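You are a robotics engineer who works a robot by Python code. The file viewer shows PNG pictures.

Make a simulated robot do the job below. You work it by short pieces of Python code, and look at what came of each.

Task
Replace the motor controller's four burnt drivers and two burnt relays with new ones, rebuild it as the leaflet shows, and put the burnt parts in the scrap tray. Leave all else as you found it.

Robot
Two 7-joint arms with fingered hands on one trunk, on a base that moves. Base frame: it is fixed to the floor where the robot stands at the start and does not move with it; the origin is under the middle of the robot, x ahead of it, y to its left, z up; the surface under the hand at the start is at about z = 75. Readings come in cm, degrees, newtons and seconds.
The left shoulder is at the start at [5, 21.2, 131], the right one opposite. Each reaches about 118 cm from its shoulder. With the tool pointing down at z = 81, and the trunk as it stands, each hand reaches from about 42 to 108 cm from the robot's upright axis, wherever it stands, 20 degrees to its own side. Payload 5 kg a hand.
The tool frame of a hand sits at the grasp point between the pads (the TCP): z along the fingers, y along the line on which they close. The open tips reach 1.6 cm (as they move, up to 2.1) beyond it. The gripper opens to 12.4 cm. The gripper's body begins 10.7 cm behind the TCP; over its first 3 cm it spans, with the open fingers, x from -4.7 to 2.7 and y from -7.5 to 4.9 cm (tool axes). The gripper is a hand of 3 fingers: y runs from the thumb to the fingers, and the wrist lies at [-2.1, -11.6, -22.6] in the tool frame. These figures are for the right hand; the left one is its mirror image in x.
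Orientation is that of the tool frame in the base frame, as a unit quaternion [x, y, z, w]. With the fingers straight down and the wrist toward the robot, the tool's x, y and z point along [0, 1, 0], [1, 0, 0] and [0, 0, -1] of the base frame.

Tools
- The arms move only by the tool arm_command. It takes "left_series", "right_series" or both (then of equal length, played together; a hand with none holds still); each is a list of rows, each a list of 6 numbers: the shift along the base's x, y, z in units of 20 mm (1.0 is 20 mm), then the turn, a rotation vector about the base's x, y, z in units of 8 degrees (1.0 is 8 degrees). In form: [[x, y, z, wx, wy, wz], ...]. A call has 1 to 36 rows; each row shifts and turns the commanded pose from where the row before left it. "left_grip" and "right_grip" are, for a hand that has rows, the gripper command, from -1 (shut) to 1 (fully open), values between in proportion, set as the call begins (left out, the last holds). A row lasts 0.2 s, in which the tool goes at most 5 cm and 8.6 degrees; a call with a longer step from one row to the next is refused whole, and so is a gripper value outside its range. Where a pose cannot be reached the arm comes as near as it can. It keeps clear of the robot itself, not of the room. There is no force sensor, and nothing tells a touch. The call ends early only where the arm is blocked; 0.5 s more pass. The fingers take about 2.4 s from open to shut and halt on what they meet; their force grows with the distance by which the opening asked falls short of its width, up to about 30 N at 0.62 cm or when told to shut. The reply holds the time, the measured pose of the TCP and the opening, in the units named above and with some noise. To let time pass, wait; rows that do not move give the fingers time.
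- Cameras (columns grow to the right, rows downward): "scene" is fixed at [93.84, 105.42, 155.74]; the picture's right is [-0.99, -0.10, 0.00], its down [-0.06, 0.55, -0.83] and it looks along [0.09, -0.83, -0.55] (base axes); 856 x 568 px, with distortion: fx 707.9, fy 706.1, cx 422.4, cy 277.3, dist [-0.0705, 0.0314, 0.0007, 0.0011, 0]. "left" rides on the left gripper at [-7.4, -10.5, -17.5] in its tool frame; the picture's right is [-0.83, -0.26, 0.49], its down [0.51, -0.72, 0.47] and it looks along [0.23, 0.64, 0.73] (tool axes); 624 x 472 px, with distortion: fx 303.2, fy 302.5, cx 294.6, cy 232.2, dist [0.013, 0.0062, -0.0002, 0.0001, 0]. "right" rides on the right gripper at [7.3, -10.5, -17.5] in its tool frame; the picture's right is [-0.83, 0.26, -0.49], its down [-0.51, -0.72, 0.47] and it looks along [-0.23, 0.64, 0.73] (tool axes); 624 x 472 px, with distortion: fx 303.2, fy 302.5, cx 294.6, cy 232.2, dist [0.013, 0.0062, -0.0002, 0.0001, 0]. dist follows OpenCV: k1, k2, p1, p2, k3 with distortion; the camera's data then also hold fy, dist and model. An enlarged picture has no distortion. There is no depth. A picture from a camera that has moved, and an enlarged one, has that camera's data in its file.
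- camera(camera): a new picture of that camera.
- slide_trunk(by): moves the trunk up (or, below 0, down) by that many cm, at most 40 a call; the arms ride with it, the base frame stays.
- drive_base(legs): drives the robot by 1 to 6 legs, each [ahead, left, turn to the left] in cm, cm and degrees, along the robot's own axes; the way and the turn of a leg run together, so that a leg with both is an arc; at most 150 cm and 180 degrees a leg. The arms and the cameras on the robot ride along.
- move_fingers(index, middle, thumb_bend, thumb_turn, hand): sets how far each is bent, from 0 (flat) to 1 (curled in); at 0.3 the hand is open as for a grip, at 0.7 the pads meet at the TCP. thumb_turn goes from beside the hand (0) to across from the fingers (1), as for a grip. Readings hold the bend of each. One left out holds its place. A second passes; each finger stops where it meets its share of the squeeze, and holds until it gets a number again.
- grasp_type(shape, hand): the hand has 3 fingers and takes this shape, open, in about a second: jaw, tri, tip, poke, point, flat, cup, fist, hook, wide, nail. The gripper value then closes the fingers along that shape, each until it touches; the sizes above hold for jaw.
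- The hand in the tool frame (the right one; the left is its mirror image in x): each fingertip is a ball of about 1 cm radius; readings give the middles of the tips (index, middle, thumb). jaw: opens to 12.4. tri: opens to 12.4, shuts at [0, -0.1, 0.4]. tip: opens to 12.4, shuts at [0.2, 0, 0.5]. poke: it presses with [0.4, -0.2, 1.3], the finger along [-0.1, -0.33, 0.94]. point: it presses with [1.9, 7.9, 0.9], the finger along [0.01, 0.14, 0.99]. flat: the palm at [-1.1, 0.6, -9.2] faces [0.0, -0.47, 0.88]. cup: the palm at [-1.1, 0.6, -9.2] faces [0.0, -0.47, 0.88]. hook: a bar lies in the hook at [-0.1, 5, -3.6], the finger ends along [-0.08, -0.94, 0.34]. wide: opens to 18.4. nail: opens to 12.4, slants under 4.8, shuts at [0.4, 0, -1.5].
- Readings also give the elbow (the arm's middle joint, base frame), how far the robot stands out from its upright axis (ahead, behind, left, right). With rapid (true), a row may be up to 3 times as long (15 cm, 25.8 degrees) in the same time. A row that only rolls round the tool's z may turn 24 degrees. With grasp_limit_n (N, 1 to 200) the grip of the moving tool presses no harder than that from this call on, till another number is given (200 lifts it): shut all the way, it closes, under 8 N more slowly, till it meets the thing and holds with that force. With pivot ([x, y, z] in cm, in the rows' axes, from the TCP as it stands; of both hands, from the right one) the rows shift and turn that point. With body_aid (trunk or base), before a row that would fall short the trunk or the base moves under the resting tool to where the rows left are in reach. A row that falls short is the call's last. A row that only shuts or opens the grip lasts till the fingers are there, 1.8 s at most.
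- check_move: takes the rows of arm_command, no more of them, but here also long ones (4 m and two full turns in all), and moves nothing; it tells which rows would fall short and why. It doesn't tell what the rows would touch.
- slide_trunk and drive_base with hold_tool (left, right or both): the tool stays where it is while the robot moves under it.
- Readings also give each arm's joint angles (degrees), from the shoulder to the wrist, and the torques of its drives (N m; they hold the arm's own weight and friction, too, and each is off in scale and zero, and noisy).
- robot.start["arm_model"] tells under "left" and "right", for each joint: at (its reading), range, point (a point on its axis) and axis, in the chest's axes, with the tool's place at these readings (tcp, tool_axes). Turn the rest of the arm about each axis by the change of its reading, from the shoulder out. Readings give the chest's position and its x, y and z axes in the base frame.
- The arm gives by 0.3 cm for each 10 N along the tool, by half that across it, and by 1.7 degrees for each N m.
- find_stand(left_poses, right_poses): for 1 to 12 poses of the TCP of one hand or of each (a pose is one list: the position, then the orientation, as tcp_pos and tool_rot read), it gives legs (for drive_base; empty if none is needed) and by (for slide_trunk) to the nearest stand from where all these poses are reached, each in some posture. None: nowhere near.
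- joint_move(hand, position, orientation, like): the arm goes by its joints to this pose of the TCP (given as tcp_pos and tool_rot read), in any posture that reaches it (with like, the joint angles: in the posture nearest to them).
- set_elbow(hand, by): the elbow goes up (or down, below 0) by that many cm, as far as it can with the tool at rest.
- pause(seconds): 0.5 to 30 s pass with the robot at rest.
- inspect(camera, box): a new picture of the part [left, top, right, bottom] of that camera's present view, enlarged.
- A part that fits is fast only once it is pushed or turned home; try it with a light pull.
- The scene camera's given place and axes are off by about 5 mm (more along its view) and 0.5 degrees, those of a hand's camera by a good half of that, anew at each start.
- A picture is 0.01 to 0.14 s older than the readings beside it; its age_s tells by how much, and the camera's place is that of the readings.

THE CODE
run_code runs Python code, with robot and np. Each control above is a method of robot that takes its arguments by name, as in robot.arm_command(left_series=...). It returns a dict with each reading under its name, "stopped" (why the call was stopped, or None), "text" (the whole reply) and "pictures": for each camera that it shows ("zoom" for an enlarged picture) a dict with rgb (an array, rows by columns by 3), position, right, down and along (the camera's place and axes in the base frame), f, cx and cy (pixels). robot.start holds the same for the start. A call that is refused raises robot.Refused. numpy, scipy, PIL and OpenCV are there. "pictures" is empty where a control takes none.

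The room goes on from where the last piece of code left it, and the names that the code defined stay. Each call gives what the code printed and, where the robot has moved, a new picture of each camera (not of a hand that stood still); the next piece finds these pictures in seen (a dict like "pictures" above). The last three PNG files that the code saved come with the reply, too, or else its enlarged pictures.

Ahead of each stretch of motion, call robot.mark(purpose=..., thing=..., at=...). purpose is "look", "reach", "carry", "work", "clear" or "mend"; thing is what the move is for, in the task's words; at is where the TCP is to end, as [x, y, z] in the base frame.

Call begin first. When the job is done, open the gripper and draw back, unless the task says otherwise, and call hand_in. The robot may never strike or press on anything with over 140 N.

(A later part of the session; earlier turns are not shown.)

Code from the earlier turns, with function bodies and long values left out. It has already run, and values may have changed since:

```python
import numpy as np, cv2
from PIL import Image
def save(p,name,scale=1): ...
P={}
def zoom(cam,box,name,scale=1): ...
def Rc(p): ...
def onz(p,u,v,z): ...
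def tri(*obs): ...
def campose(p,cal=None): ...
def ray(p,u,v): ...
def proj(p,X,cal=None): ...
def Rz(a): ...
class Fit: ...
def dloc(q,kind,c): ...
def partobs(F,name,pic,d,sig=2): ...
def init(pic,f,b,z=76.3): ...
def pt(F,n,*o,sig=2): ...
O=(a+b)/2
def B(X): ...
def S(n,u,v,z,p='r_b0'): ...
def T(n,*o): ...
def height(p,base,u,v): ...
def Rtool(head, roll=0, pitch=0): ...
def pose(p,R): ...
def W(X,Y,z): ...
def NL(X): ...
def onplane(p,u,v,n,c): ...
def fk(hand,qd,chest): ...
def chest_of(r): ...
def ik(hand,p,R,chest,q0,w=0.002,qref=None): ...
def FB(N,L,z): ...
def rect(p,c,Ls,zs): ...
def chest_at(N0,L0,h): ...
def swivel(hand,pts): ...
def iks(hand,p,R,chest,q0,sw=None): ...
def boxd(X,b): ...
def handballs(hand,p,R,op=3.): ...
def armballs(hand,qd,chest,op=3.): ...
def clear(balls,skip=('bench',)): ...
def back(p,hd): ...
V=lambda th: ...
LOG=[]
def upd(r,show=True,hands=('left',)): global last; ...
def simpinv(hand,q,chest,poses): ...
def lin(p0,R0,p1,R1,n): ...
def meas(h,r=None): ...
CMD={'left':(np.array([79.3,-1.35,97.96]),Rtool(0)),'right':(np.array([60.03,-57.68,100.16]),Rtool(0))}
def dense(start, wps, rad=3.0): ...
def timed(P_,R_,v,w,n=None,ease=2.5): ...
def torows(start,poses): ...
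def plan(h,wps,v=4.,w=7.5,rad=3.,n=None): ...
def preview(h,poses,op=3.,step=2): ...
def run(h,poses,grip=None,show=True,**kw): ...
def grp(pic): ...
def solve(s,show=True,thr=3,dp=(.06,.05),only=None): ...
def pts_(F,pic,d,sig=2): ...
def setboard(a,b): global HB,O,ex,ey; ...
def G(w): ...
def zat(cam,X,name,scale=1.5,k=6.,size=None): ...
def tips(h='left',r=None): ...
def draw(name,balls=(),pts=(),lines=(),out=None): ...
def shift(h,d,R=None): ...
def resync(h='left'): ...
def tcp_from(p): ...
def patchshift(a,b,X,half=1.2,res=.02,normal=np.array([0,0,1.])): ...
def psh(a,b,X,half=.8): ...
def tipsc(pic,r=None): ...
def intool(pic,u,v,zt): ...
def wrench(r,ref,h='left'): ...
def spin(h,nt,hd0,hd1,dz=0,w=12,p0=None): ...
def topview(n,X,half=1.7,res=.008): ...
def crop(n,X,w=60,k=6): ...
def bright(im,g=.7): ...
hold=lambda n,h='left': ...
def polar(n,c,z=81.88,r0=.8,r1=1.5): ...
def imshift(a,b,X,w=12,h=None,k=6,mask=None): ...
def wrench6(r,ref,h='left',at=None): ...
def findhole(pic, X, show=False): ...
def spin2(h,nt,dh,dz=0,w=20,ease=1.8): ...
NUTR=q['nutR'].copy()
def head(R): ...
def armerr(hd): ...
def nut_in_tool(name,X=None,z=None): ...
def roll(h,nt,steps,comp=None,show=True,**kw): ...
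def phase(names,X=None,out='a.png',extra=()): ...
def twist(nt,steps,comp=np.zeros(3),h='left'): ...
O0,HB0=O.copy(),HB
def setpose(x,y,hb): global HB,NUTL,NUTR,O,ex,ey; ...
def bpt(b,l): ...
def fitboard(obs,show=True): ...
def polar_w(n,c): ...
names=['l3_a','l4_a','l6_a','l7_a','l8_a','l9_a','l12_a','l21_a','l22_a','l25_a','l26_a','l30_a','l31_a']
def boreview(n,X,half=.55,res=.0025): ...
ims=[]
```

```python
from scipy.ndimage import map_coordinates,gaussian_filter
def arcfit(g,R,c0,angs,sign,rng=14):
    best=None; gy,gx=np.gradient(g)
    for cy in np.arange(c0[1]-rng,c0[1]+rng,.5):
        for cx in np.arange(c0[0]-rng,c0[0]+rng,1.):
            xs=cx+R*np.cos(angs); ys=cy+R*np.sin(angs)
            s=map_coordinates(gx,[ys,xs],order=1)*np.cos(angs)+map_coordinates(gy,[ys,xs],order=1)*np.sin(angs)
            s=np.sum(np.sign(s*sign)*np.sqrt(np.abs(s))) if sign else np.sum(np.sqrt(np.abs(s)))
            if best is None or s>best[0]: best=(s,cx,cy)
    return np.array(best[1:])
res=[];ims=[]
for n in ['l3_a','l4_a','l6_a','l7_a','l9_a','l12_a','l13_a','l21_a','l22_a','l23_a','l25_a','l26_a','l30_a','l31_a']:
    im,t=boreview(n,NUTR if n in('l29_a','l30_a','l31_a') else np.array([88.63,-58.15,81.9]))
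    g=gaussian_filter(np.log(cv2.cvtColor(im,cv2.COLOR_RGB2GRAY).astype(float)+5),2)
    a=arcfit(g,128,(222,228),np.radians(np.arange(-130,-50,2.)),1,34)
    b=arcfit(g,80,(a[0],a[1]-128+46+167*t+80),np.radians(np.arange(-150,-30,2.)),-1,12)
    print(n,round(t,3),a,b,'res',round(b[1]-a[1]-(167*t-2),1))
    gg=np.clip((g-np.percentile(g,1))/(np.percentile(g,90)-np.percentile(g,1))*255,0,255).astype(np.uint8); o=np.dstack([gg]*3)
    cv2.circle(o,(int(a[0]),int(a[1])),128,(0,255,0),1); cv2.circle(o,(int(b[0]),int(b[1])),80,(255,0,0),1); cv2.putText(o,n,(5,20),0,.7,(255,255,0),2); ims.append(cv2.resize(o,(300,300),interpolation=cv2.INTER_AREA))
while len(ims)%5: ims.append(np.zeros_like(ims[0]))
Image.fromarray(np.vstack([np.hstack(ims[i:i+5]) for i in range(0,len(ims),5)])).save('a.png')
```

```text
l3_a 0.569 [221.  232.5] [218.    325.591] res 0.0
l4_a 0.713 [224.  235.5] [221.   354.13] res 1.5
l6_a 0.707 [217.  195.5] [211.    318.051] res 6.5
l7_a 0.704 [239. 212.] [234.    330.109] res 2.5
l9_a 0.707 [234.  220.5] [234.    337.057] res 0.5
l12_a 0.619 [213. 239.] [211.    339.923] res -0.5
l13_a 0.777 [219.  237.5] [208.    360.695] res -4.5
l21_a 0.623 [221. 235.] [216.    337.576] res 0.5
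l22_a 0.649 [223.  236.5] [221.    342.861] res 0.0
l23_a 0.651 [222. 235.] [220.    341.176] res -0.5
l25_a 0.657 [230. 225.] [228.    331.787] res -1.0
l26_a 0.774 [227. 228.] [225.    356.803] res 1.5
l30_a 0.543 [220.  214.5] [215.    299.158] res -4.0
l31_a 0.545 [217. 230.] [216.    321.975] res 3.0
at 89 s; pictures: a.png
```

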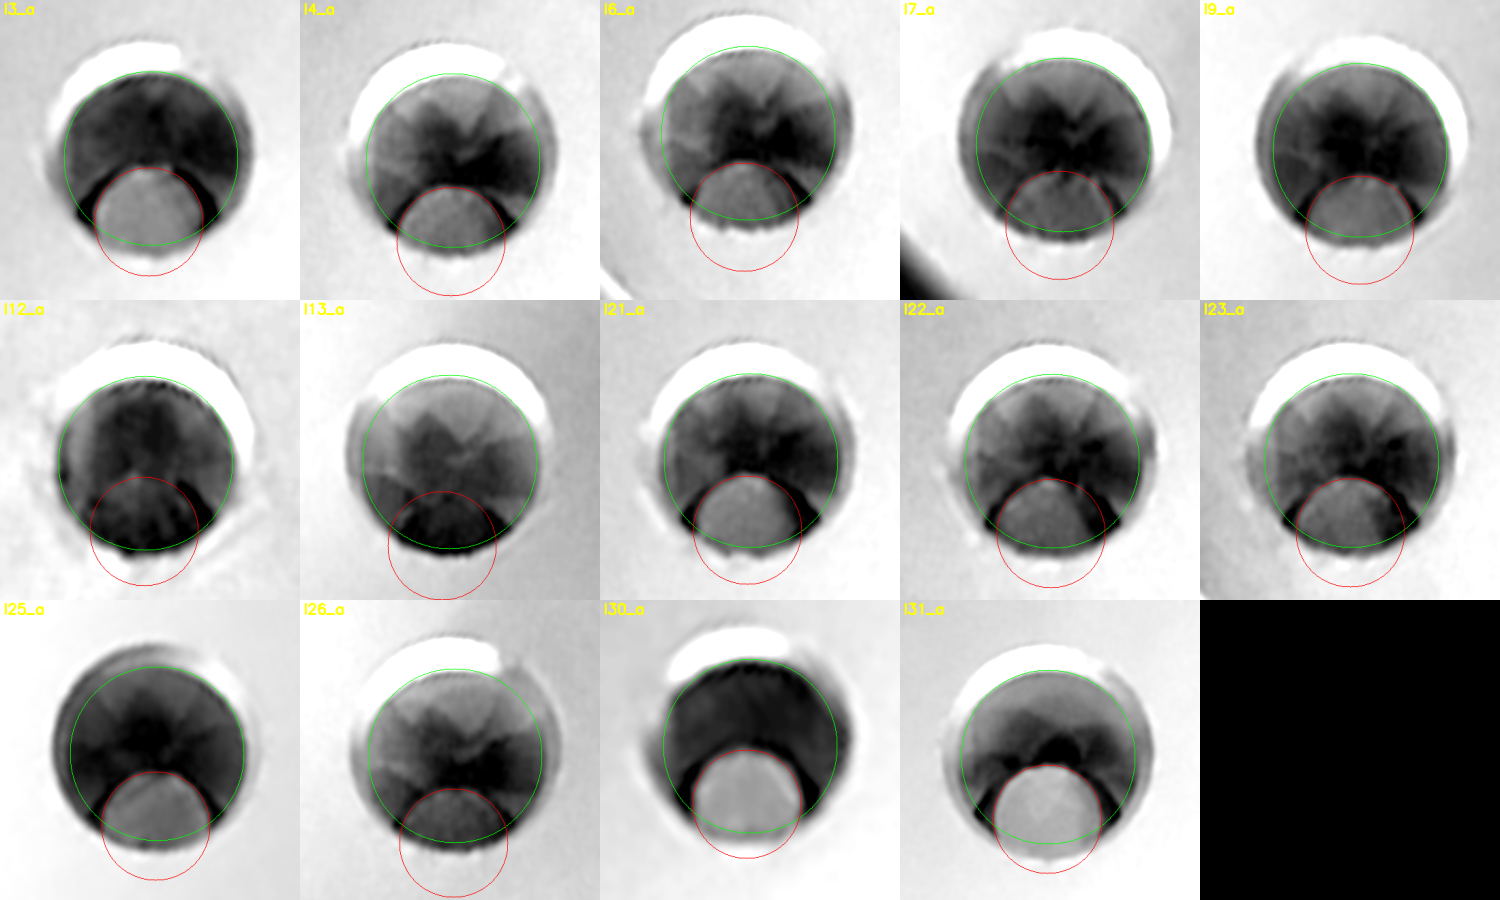

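```python
old=np.array([88.63,-58.15,81.9])
rows=[]
for n in ['l3_a','l4_a','l5_a','l6_a','l7_a','l9_a','l12_a','l13_a','l15_a','l16_a','l17_a','l19_a','l20_a','l21_a','l22_a','l23_a','l25_a','l26_a','l27_a','l28_a','l31_a']:
    X=NUTR if n in('l29_a','l30_a','l31_a') else old
    h=findhole(n,X); im=bright(polar(n,h,r0=.95,r1=1.4))
    if n!='l31_a': im=np.roll(im,int(round(-3.68*4)),1)   # to the board's frame of that time
    im=im.copy(); cv2.putText(im,n,(5,20),0,.6,(255,255,0),2); rows.append(im)
im=np.vstack(rows).copy()
for a in range(0,360,15): cv2.line(im,(a*4,0),(a*4,im.shape[0]),(0,255,0),1)
Image.fromarray(im).save('a.png')
```

```text
at 89 s; pictures: a.png
```

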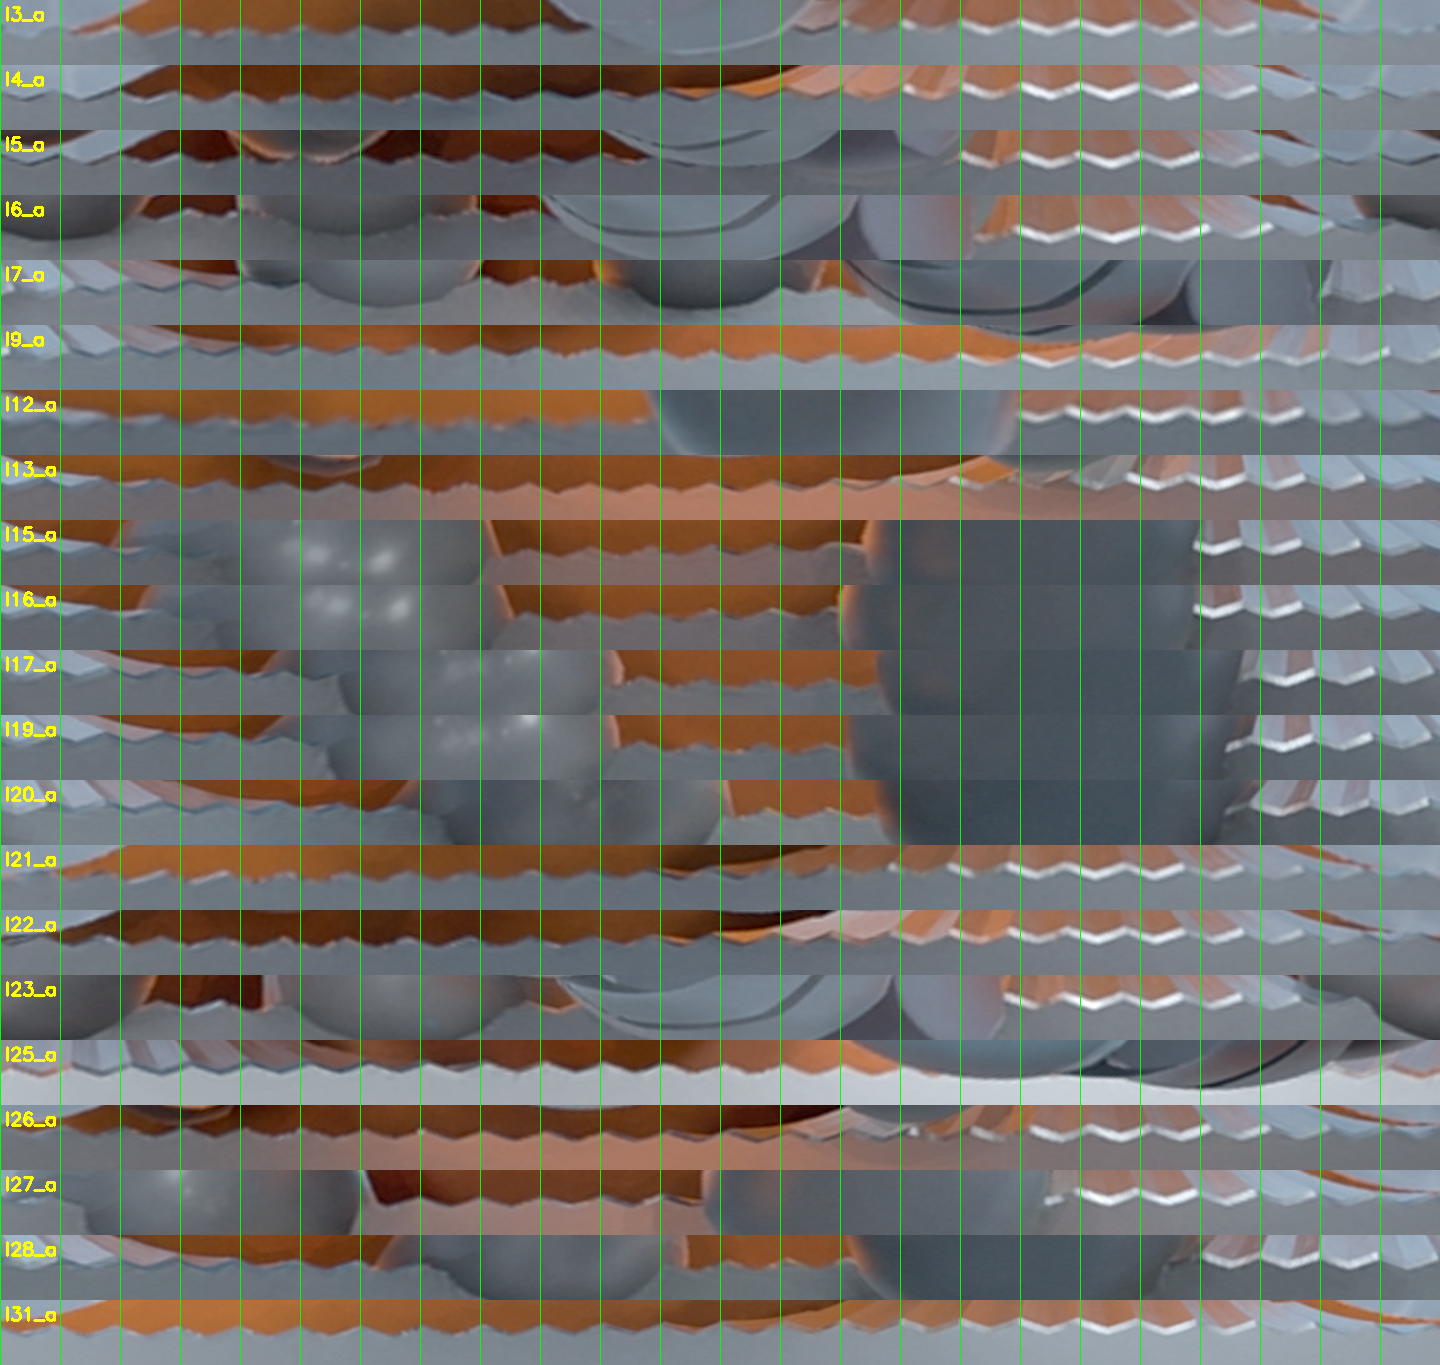

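```python
for a,b in [(7,5),(8,10),(9,10),(11,10),(12,10),(17,16),(18,16),(19,16),(20,16),(21,16),(22,16),(24,25),(30,29),(31,32),(36,35),(37,35),(38,35)]:
    r,ref=LOG[a],LOG[b]; p,R=meas('left',r); at=R.T@(np.array([88.63,-58.15,81.5])-p)
    f,s,res=wrench6(r,ref,at=at); print(a,b,f,s,res,'w',r['left_grip_width'],np.array(r['left_fingertips']).tolist())
ims=[]
for n in ['l3_a','l4_a','l9_a','l21_a','l22_a','l25_a','l26_a','l31_a']:
    X=NUTR if n in('l29_a','l30_a','l31_a') else old
    tv=cv2.cvtColor(topview(n,findhole(n,X),1.3,.007),cv2.COLOR_RGB2GRAY).astype(np.float32); g=np.log(tv+5)
    yy,xx=np.mgrid[:g.shape[0],:g.shape[1]]; rr=np.hypot(yy-g.shape[0]/2,xx-g.shape[1]/2)*.007; m=((rr>.43)&(rr<1.05)).astype(np.float32)
    d=gaussian_filter(g*m,2)/(gaussian_filter(m,2)+1e-6)-gaussian_filter(g*m,25)/(gaussian_filter(m,25)+1e-6)
    ims.append(np.clip(128+d*m*4000,0,255).astype(np.uint8))
Image.fromarray(np.vstack([np.hstack(ims[:4]),np.hstack(ims[4:])])).save('a.png')
```

```text
7 5 [ 0.26 -4.27  2.74  0.14 -0.1   0.07] [0.47 0.63 0.44 0.13 0.12 0.08] [ 0.31 -0.23 -0.18 -0.04 -0.04 -0.02  0.  ] w 1.9 [[-1.21, 1.91, 0.34], [1.18, 1.63, 0.4], [0.03, -1.74, 0.29]]
8 10 [ 2.73 -6.94  0.02 -0.07  0.02 -0.05] [0.46 0.65 0.44 0.13 0.1  0.07] [-0.37 -0.04  0.24  0.12 -0.01  0.01 -0.  ] w 1.77 [[-1.28, 1.96, 0.44], [1.27, 1.27, 0.27], [-0.24, -1.83, 0.28]]
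9 10 [ 0.11 -1.16  0.64  0.02  0.11 -0.08] [0.45 0.63 0.44 0.13 0.11 0.07] [ 0.16 -0.18  0.19 -0.18  0.02 -0.01 -0.  ] w 1.51 [[-1.09, 1.31, 0.25], [1.27, 1.27, 0.27], [-0.16, -0.84, 0.09]]
11 10 [-1.81 -1.62 -9.27  0.   -0.36  0.06] [0.45 0.63 0.44 0.13 0.11 0.06] [-0.43  0.29 -0.52  0.46 -0.08  0.01  0.01] w 0.17 [[-1.25, 1.1, 0.59], [1.18, 0.79, 0.49], [-0.04, -1.82, 0.44]]
12 10 [ 2.76  0.36 -6.17  0.11 -0.36 -0.12] [0.45 0.62 0.43 0.13 0.11 0.06] [ 0.06  0.19 -0.75  0.23 -0.07 -0.01  0.01] w 0.02 [[-1.43, 0.6, 0.52], [1.09, 1.51, 0.87], [0.08, -0.72, 0.11]]
17 16 [-0.96 -1.47 -2.72  0.09 -0.09 -0.04] [0.5  0.73 0.47 0.13 0.11 0.07] [ 0.16 -0.16 -0.12 -0.02 -0.03 -0.02  0.  ] w 1.38 [[-0.6, 1.42, -1.35], [1.34, -0.47, -5.58], [-0.14, -2.15, -1.58]]
18 16 [ 1.8  -0.77  6.63  0.15  0.02 -0.09] [0.5  0.72 0.47 0.13 0.11 0.07] [ 0.5  -0.35 -0.06 -0.28  0.   -0.04 -0.  ] w 0.97 [[-0.6, 1.3, -1.38], [1.25, -0.32, -6.94], [-0.32, -1.82, -1.6]]
19 16 [ 2.89 -0.1  12.41  0.24 -0.03 -0.03] [0.49 0.72 0.47 0.13 0.11 0.07] [ 0.69 -0.54 -0.14 -0.35 -0.02 -0.06 -0.  ] w 0.89 [[-0.53, 1.37, -1.39], [1.34, -0.28, -7.04], [-0.32, -1.82, -1.6]]
20 16 [-3.19 -2.1   3.88  0.25 -0.36  0.01] [0.49 0.71 0.46 0.13 0.1  0.07] [ 0.32 -0.37 -0.51 -0.05 -0.1  -0.04  0.  ] w 0.98 [[-0.63, 1.11, -1.5], [1.34, -0.28, -7.04], [-0.08, -1.92, -1.62]]
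21 16 [-1.08 -3.56 18.56  0.46 -0.4   0.2 ] [0.48 0.7  0.46 0.13 0.1  0.07] [ 0.66 -1.15 -0.39 -0.4  -0.14 -0.08 -0.  ] w 0.78 [[-0.63, 1.19, -1.44], [1.22, -0.19, -7.11], [-0.12, -1.87, -1.59]]
22 16 [-1.17 -5.92  4.98  0.36 -0.45  0.29] [0.49 0.71 0.46 0.13 0.1  0.07] [ 0.02 -1.14 -0.14 -0.15 -0.17 -0.06 -0.  ] w 0.88 [[-0.63, 1.19, -1.44], [1.22, -0.19, -7.11], [-0.15, -1.88, -1.66]]
24 25 [ -0.47 -15.08   3.02   0.08  -0.08  -0.06] [0.49 0.7  0.45 0.13 0.1  0.07] [ 0.58  0.37 -0.61 -0.1   0.02 -0.01  0.  ] w 0.41 [[-0.78, 1.02, -1.48], [1.34, -0.19, -7.11], [0.1, -1.72, -1.68]]
30 29 [ 0.04  1.38 -2.22 -0.03  0.19 -0.16] [0.44 0.64 0.48 0.13 0.12 0.08] [-0.3  -0.25  0.36 -0.43  0.06 -0.02 -0.01] w 1.09 [[-1.31, 1.41, 0.49], [1.27, 1.09, 0.48], [-0.01, -2.05, 0.4]]
31 32 [ -1.23 -15.64 -11.3    0.03  -0.04   0.05] [0.42 0.61 0.46 0.14 0.1  0.07] [ 0.12 -0.13 -0.14 -0.07 -0.   -0.    0.  ] w 0.39 [[-1.2, 0.57, 0.33], [1.33, 0.4, 0.26], [0.92, -0.65, -0.08]]
36 35 [ 1.38 -0.38  6.32  0.12  0.21 -0.24] [0.48 0.72 0.5  0.13 0.12 0.09] [ 0.09 -0.77  0.3  -0.69  0.07 -0.06 -0.01] w 0.96 [[-0.44, 1.31, -1.47], [1.25, -0.46, -6.41], [-0.18, -2.02, -1.54]]
37 35 [-10.07  -6.89   7.86   0.29  -1.32   0.36] [0.45 0.72 0.49 0.13 0.1  0.07] [-2.19 -1.54  0.28  0.8  -0.49 -0.15  0.01] w 0.52 [[-0.67, 1.07, -1.38], [1.31, -0.31, -7.09], [0.07, -1.85, -1.63]]
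38 35 [-6.59  0.84  8.8  -0.02  0.09 -0.3 ] [0.48 0.71 0.49 0.13 0.12 0.09] [-0.18 -0.1   0.21 -0.15  0.03 -0.01 -0.  ] w 0.15 [[-0.67, 0.84, -1.37], [1.31, -0.31, -7.09], [-0.23, -1.48, -1.64]]
at 89 s; pictures: a.png
```

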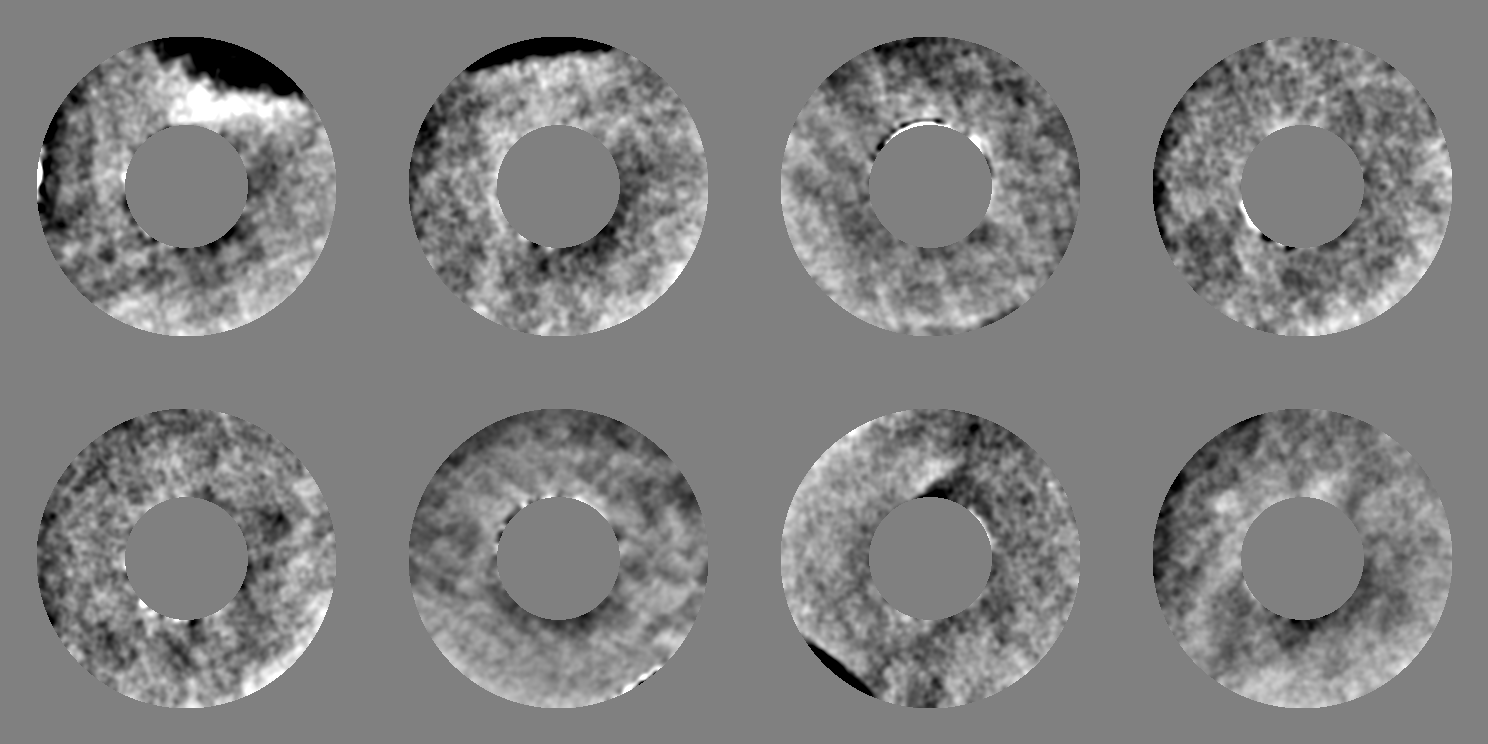

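```python
t=nut_in_tool('l32_a')
p0,R0=CMD['left']; want=np.array([-.3,-.2])
d=R0@np.array([t[0]-want[0],t[1]-want[1],0]); print('shift',d)
tgt=p0+d; tgt[2]=80.33
robot.mark(purpose='reach',thing='right thumb nut',at=tgt.round(1).tolist())
poses=plan('left',[(np.array([tgt[0],tgt[1],83.6]),R0),(tgt,R0)],v=1.0,rad=1.)
preview('left',poses)
r=run('left',poses,grip=G(3.3))
ref=last
t=nut_in_tool('l33_a')
print(tipsc(last) if False else '')
```

```text
l32_a nut in tool [-1.82 -0.57  3.62] tcp [ 89.42 -58.63  85.53]
shift [-1.53   0.328  0.   ]
rows 8 min clearance (np.float64(6.4), 'ybook') at row 7 final q [ 82.  18. -72.  57.  72. -47. -15.] elbow [ 62.146  46.071 110.081] min j4 57 max|j6| 50
t 91.0 stopped None | chest [22.77, -0.82, 131.52] [20.2, 0.93, -41.4]
  left [87.76, -58.29, 80.41] [1.0, 0.015, 0.0, 0.002] w 3.25 nail bend [0.7, 0.93, 0.5, 1.0] 
   tips [[-0.38, 2.71, -1.38], [1.3, -0.44, -5.66], [-0.31, -2.67, -1.66]] 
   q [82.4, 18.7, -72.5, 57.7, 72.4, -46.2, -14.3] elbow [77.37, -4.45, 110.35] 
   tq [52.71, 2.43, 16.21, 7.51, 0.09, 0.12, 0.04]
  err [-0.11  0.19  0.08] [-0.23 -0.    0.07] 
l33_a nut in tool [-0.14 -0.08 -1.36] tcp [ 87.68 -58.29  80.54]
at 91 s; pictures: scene, left, l32_a.png, l33_a.png
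```

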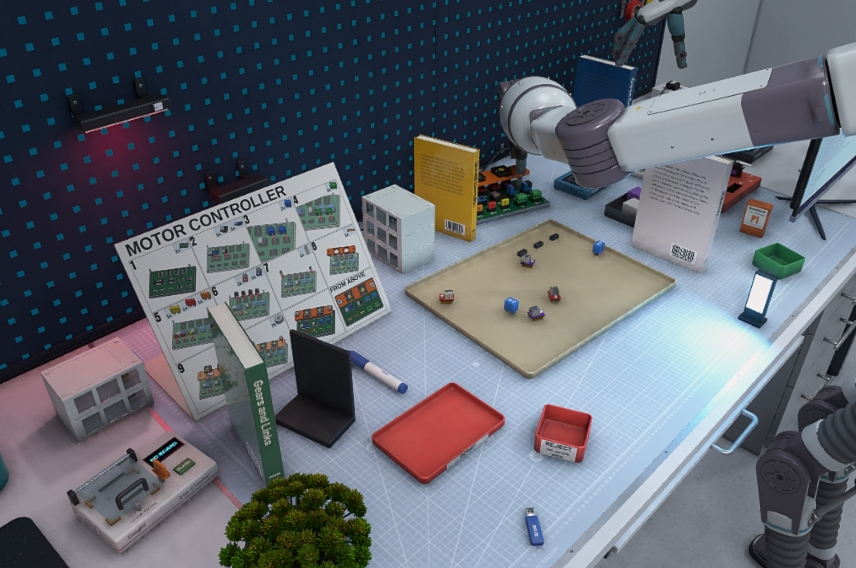

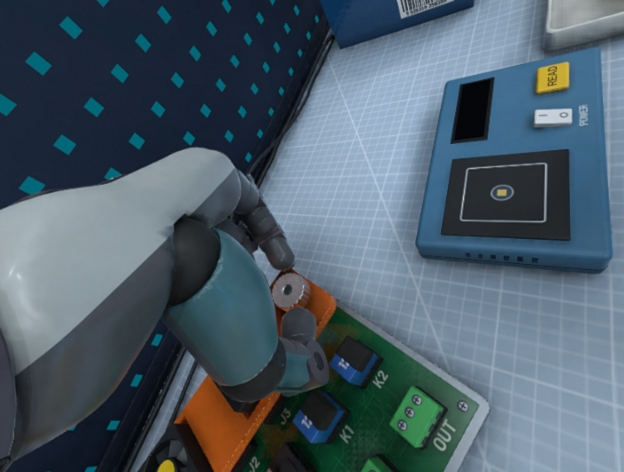

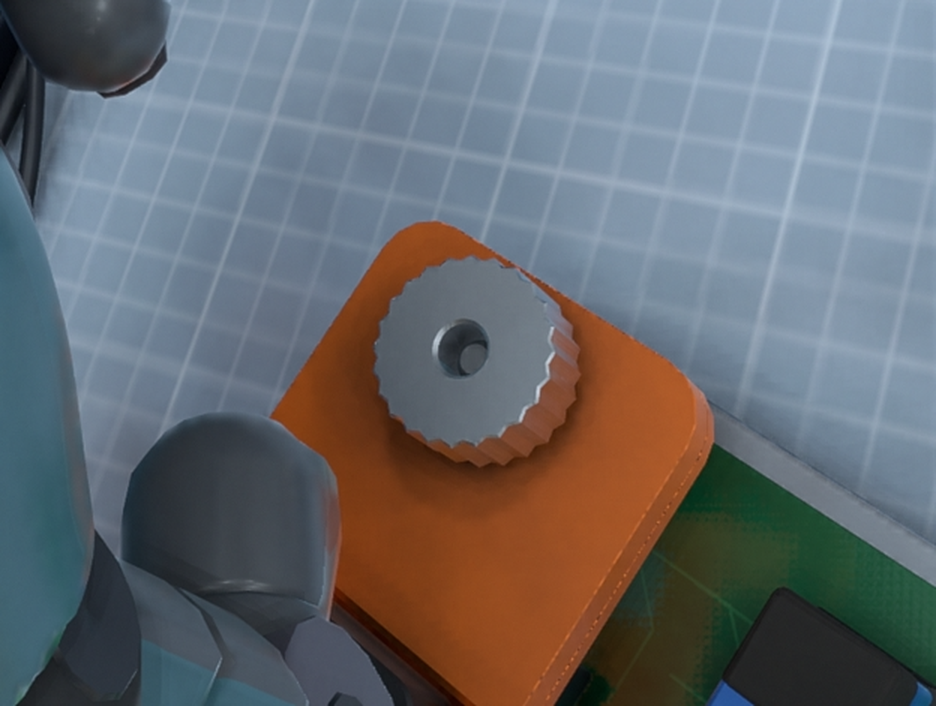

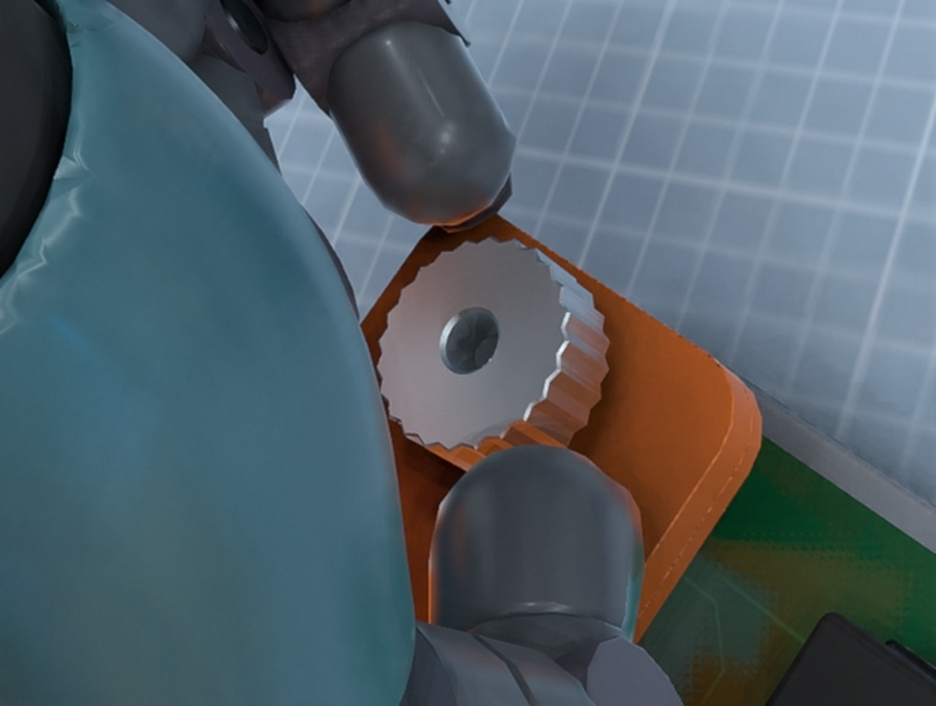

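```python
robot.mark(purpose='work',thing='right thumb nut',at=[87.9,-58.4,80.4])
p1=shift('left',[.17,-.05,0])
r=run('left',[p1]*9,grip=-1,grasp_limit_n=7)
t=nut_in_tool('l34_0')
nt=np.array([t[0],t[1],0])
for k in range(1,5):
    r=run('left',twist(nt,[4.]),show=False); print(r['left_grip_width'],np.array(r['left_fingertips']).tolist())
    nut_in_tool('l34_%d'%k)
rows=[]
for n in ['l33_a']+['l34_%d'%k for k in range(5)]:
    im=bright(polar(n,findhole(n,NUTR),r0=.9,r1=1.5)).copy(); cv2.putText(im,n,(5,20),0,.6,(255,255,0),2); rows.append(im)
im=np.vstack(rows).copy()
for a in range(0,360,15): cv2.line(im,(a*4,0),(a*4,im.shape[0]),(0,255,0),1)
e=np.hstack([cv2.resize(P['l34_%d'%k]['rgb'],(480,362)) for k in (0,2,4)])
Image.fromarray(np.vstack([im,e])).save('a.png')
```

```text
t 92.9 stopped None | chest [22.77, -0.82, 131.52] [20.2, 0.93, -41.4]
  left [87.82, -58.29, 80.4] [1.0, 0.015, 0.0, 0.0] w 1.92 nail bend [0.73, 0.99, 0.5, 1.0] 
   tips [[-0.45, 1.74, -1.55], [1.25, -0.51, -6.85], [-0.34, -2.24, -1.65]] 
   q [82.4, 18.7, -72.4, 57.4, 72.5, -46.3, -14.6] elbow [77.49, -4.82, 110.13] 
   tq [53.4, 3.12, 16.18, 7.61, 0.18, 0.09, 0.0]
  err [-0.22  0.24  0.07] [ 0.   -0.    0.07] 
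l34_0 nut in tool [-0.39 -0.12 -1.52] tcp [ 87.99 -58.08  80.38]
  err [-0.22  0.2   0.08] [ 0.   -0.   -0.14] 
1.85 [[-0.57, 1.77, -1.43], [1.26, -0.28, -7.13], [-0.16, -2.21, -1.73]]
l34_1 nut in tool [-0.36 -0.13 -1.48] tcp [ 87.85 -58.24  80.42]
  err [-0.22  0.19  0.11] [-0.11 -0.01 -0.  ] 
1.84 [[-0.57, 1.77, -1.43], [1.26, -0.28, -7.13], [-0.16, -2.21, -1.73]]
l34_2 nut in tool [-0.38 -0.17 -1.46] tcp [ 87.96 -58.12  80.44]
  err [-0.18  0.19  0.12] [0.1  0.13 0.14] 
1.85 [[-0.57, 1.77, -1.43], [1.26, -0.28, -7.13], [-0.16, -2.21, -1.73]]
l34_3 nut in tool [-0.39 -0.16 -1.43] tcp [ 87.88 -58.19  80.48]
  err [0.14 0.24 0.07] [-0.17  0.32  0.07] 
1.79 [[-0.5, 1.68, -1.44], [1.26, -0.28, -7.13], [-0.16, -2.21, -1.73]]
l34_4 nut in tool [-0.48 -0.09 -1.32] tcp [ 88.25 -58.    80.58]
at 95 s; pictures: scene, left, l34_3.png, l34_4.png, a.png
```

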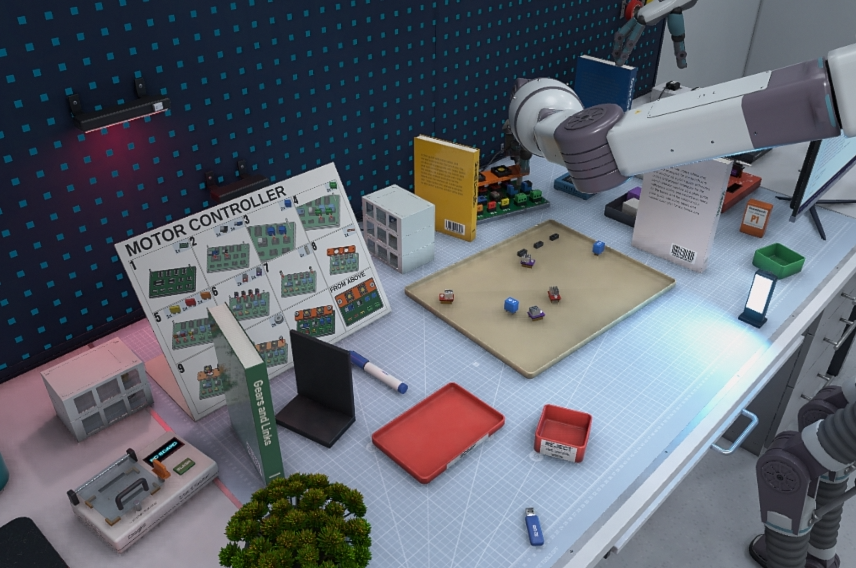

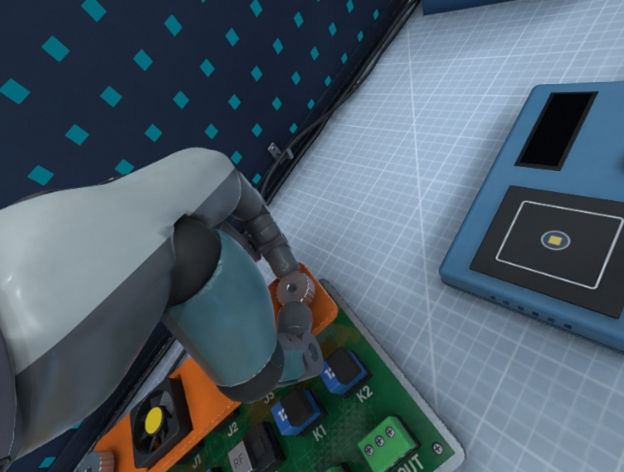

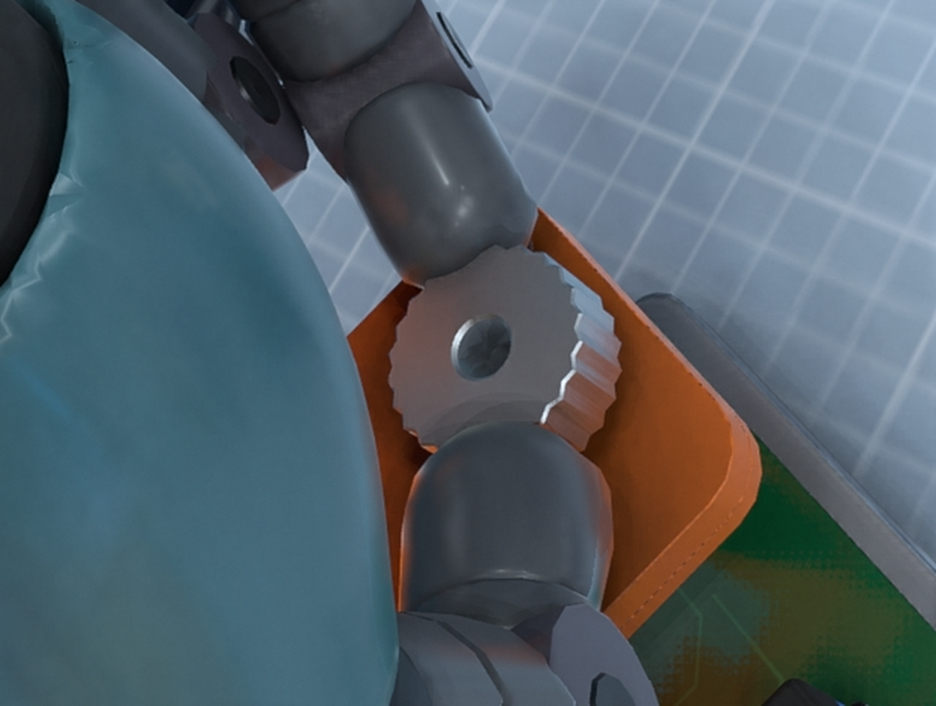

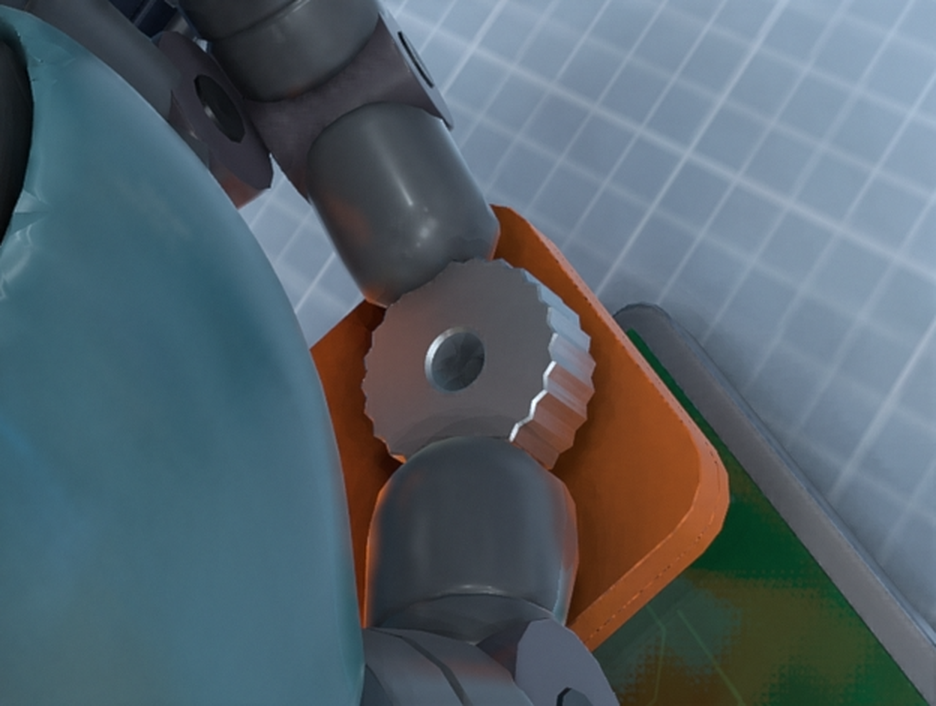

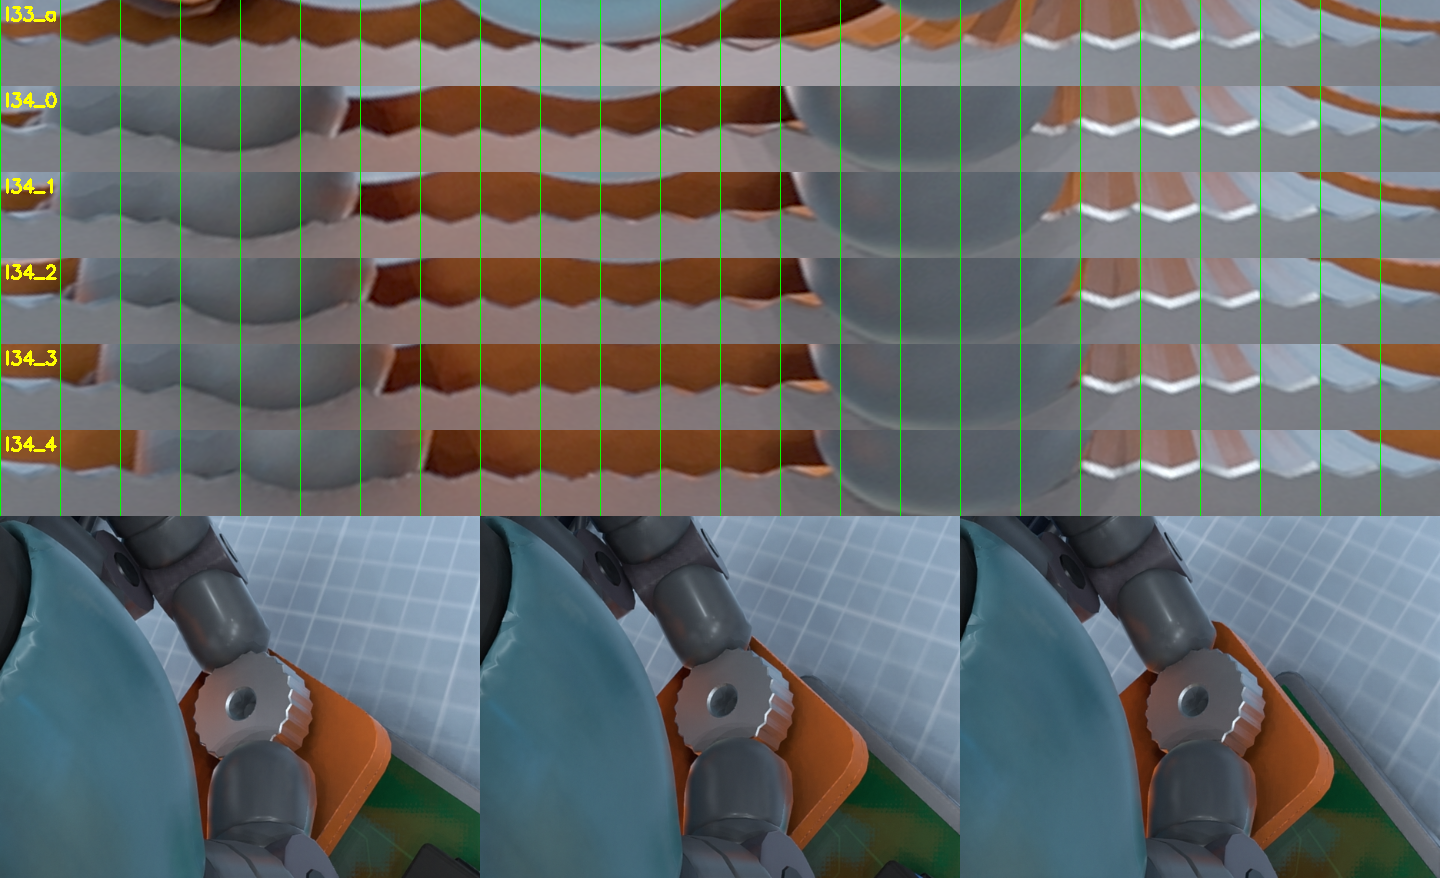

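```python
rows=[]
for n in ['l4_a','l9_a','l10_a','l12_a','l13_a','l21_a','l22_a','l24_a','l25_a','l26_a','l27_a','l28_a','l29_a','l31_a','l33_a']:
    X=NUTR if n in('l29_a','l30_a','l31_a','l33_a') else old
    h=findhole(n,X) if n not in('l10_a','l24_a') else X
    im=bright(polar(n,h,r0=.9,r1=1.5)).copy(); cv2.putText(im,n,(5,20),0,.6,(255,255,0),2); rows.append(im)
im=np.vstack(rows).copy()
for a in range(0,360,15): cv2.line(im,(a*4,0),(a*4,im.shape[0]),(0,255,0),1)
Image.fromarray(im).save('a.png')
ims=[]
for n in ['l4_a','l12_a','l21_a','l22_a','l25_a','l26_a','l27_a','l28_a','l29_a','l31_a']:
    X=(NUTR if n in('l29_a','l30_a','l31_a','l33_a') else old)-[0,0,1.52]
    o=bright(topview(n,X,3.,.02)).copy(); cv2.putText(o,n,(5,20),0,.6,(255,255,0),2); ims.append(o)
Image.fromarray(np.vstack([np.hstack(ims[:5]),np.hstack(ims[5:])])).save('b.png')
```

```text
at 95 s; pictures: a.png, b.png
```

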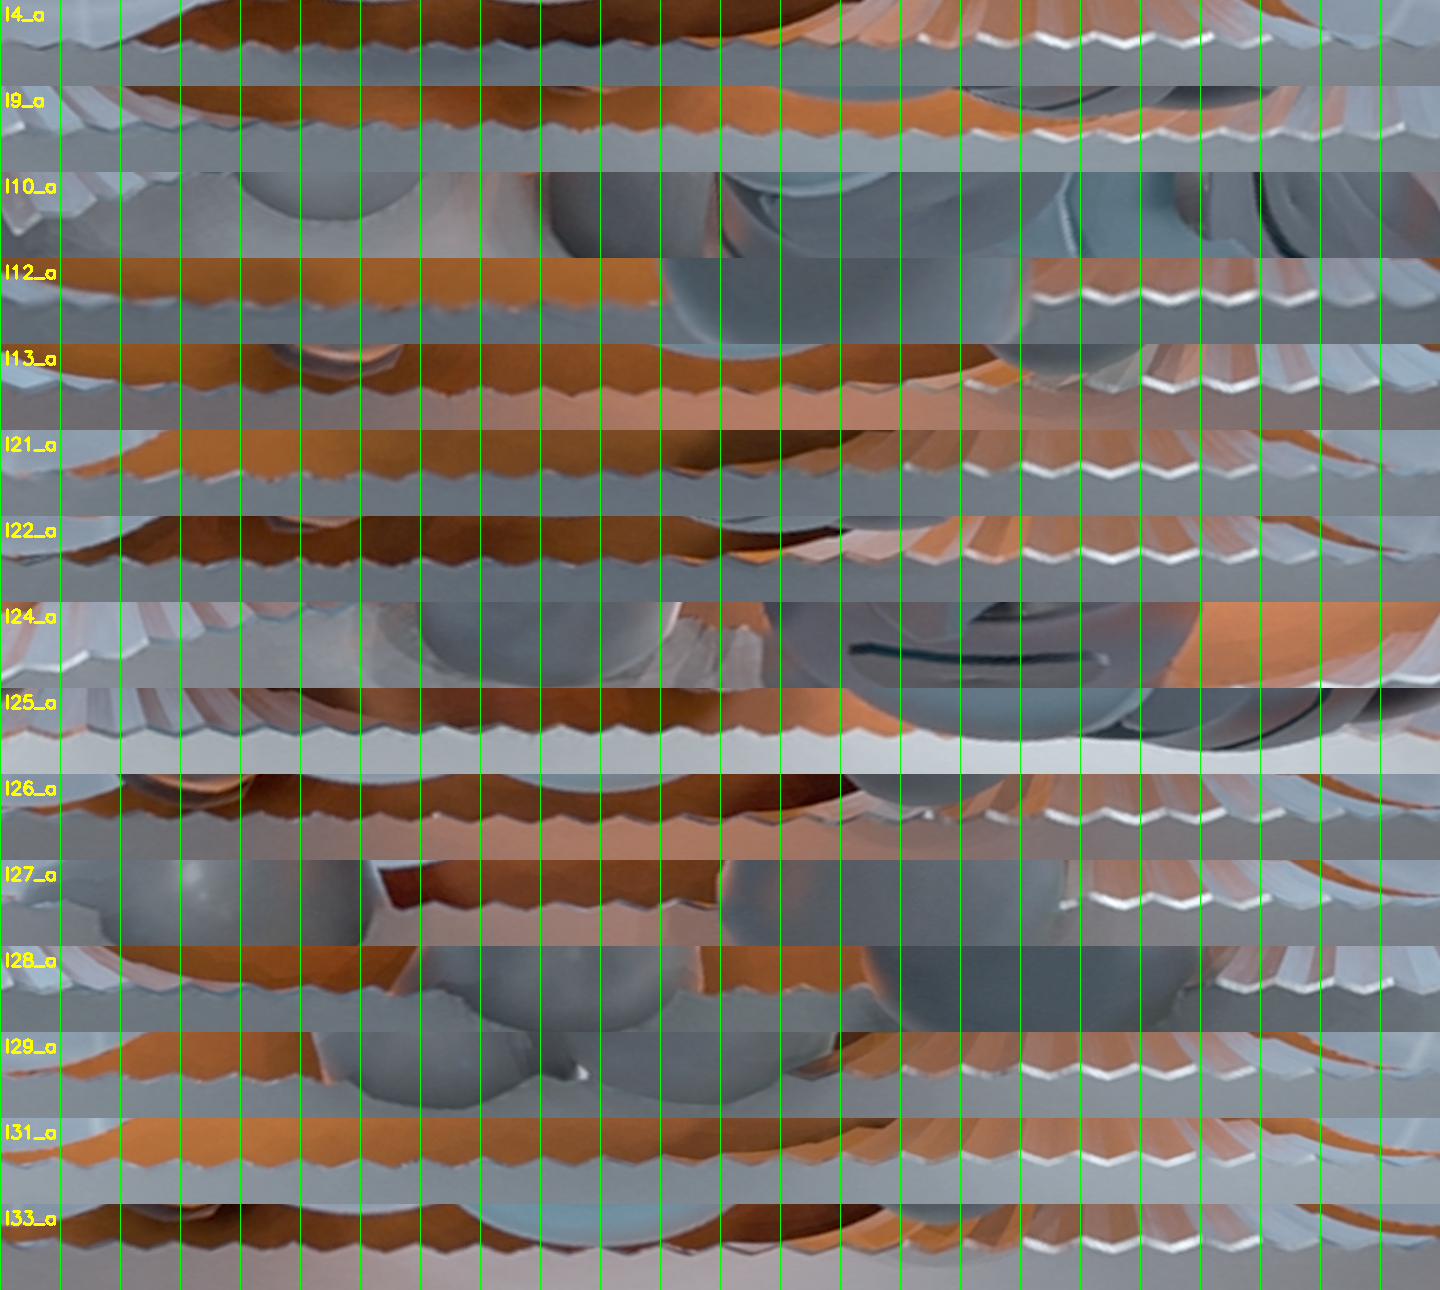

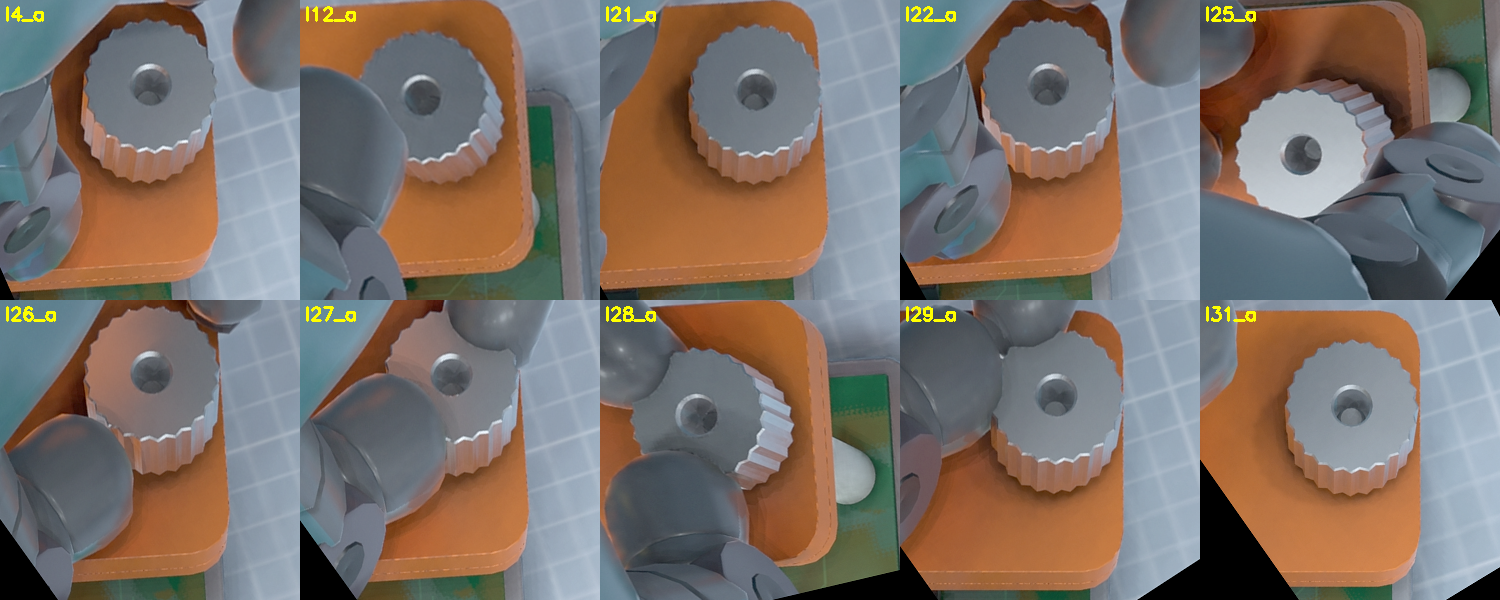

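```python
robot.mark(purpose='reach',thing='right thumb nut',at=[87.7,-58.2,82.4])
p0,R0=CMD['left']
r=run('left',[CMD['left']]*3+plan('left',[(p0+[0,0,2.2],R0),(np.array([87.9,-58.3,85.0]),Rtool(-100))],v=1.6,w=8,rad=1.),grip=G(3.6),grasp_limit_n=200,show=False)
r=upd(robot.grasp_type(shape='tri',hand='left'))
t=nut_in_tool('l35_a')
print(CMD['left'])
```

```text
err [-0.22  0.15 -0.02] [-0.21  0.25 -0.21] 
t 99.4 stopped None | chest [22.75, -0.8, 131.56] [20.2, 0.93, -41.4]
  left [87.67, -58.18, 85.0] [0.996, -0.088, -0.002, 0.003] w 11.37 tri bend [0.33, 0.34, 0.34, 0.98] 
   tips [[-1.14, 6.72, 0.51], [1.15, 6.56, 0.62], [-0.07, -7.06, 0.31]] 
   q [84.7, 18.7, -69.5, 56.6, 82.1, -53.0, -31.0] elbow [78.16, -5.18, 112.2] 
   tq [53.84, 2.98, 16.42, 7.91, 0.42, 0.06, 0.04]
l35_a nut in tool [-0.12  0.12  3.3 ] tcp [ 87.73 -58.05  85.2 ]
(array([ 87.9, -58.3,  85. ]), array([[ 0.985, -0.174,  0.   ],
       [-0.174, -0.985,  0.   ],
       [ 0.   , -0.   , -1.   ]]))
at 100 s; pictures: scene, left, l35_a.png
```

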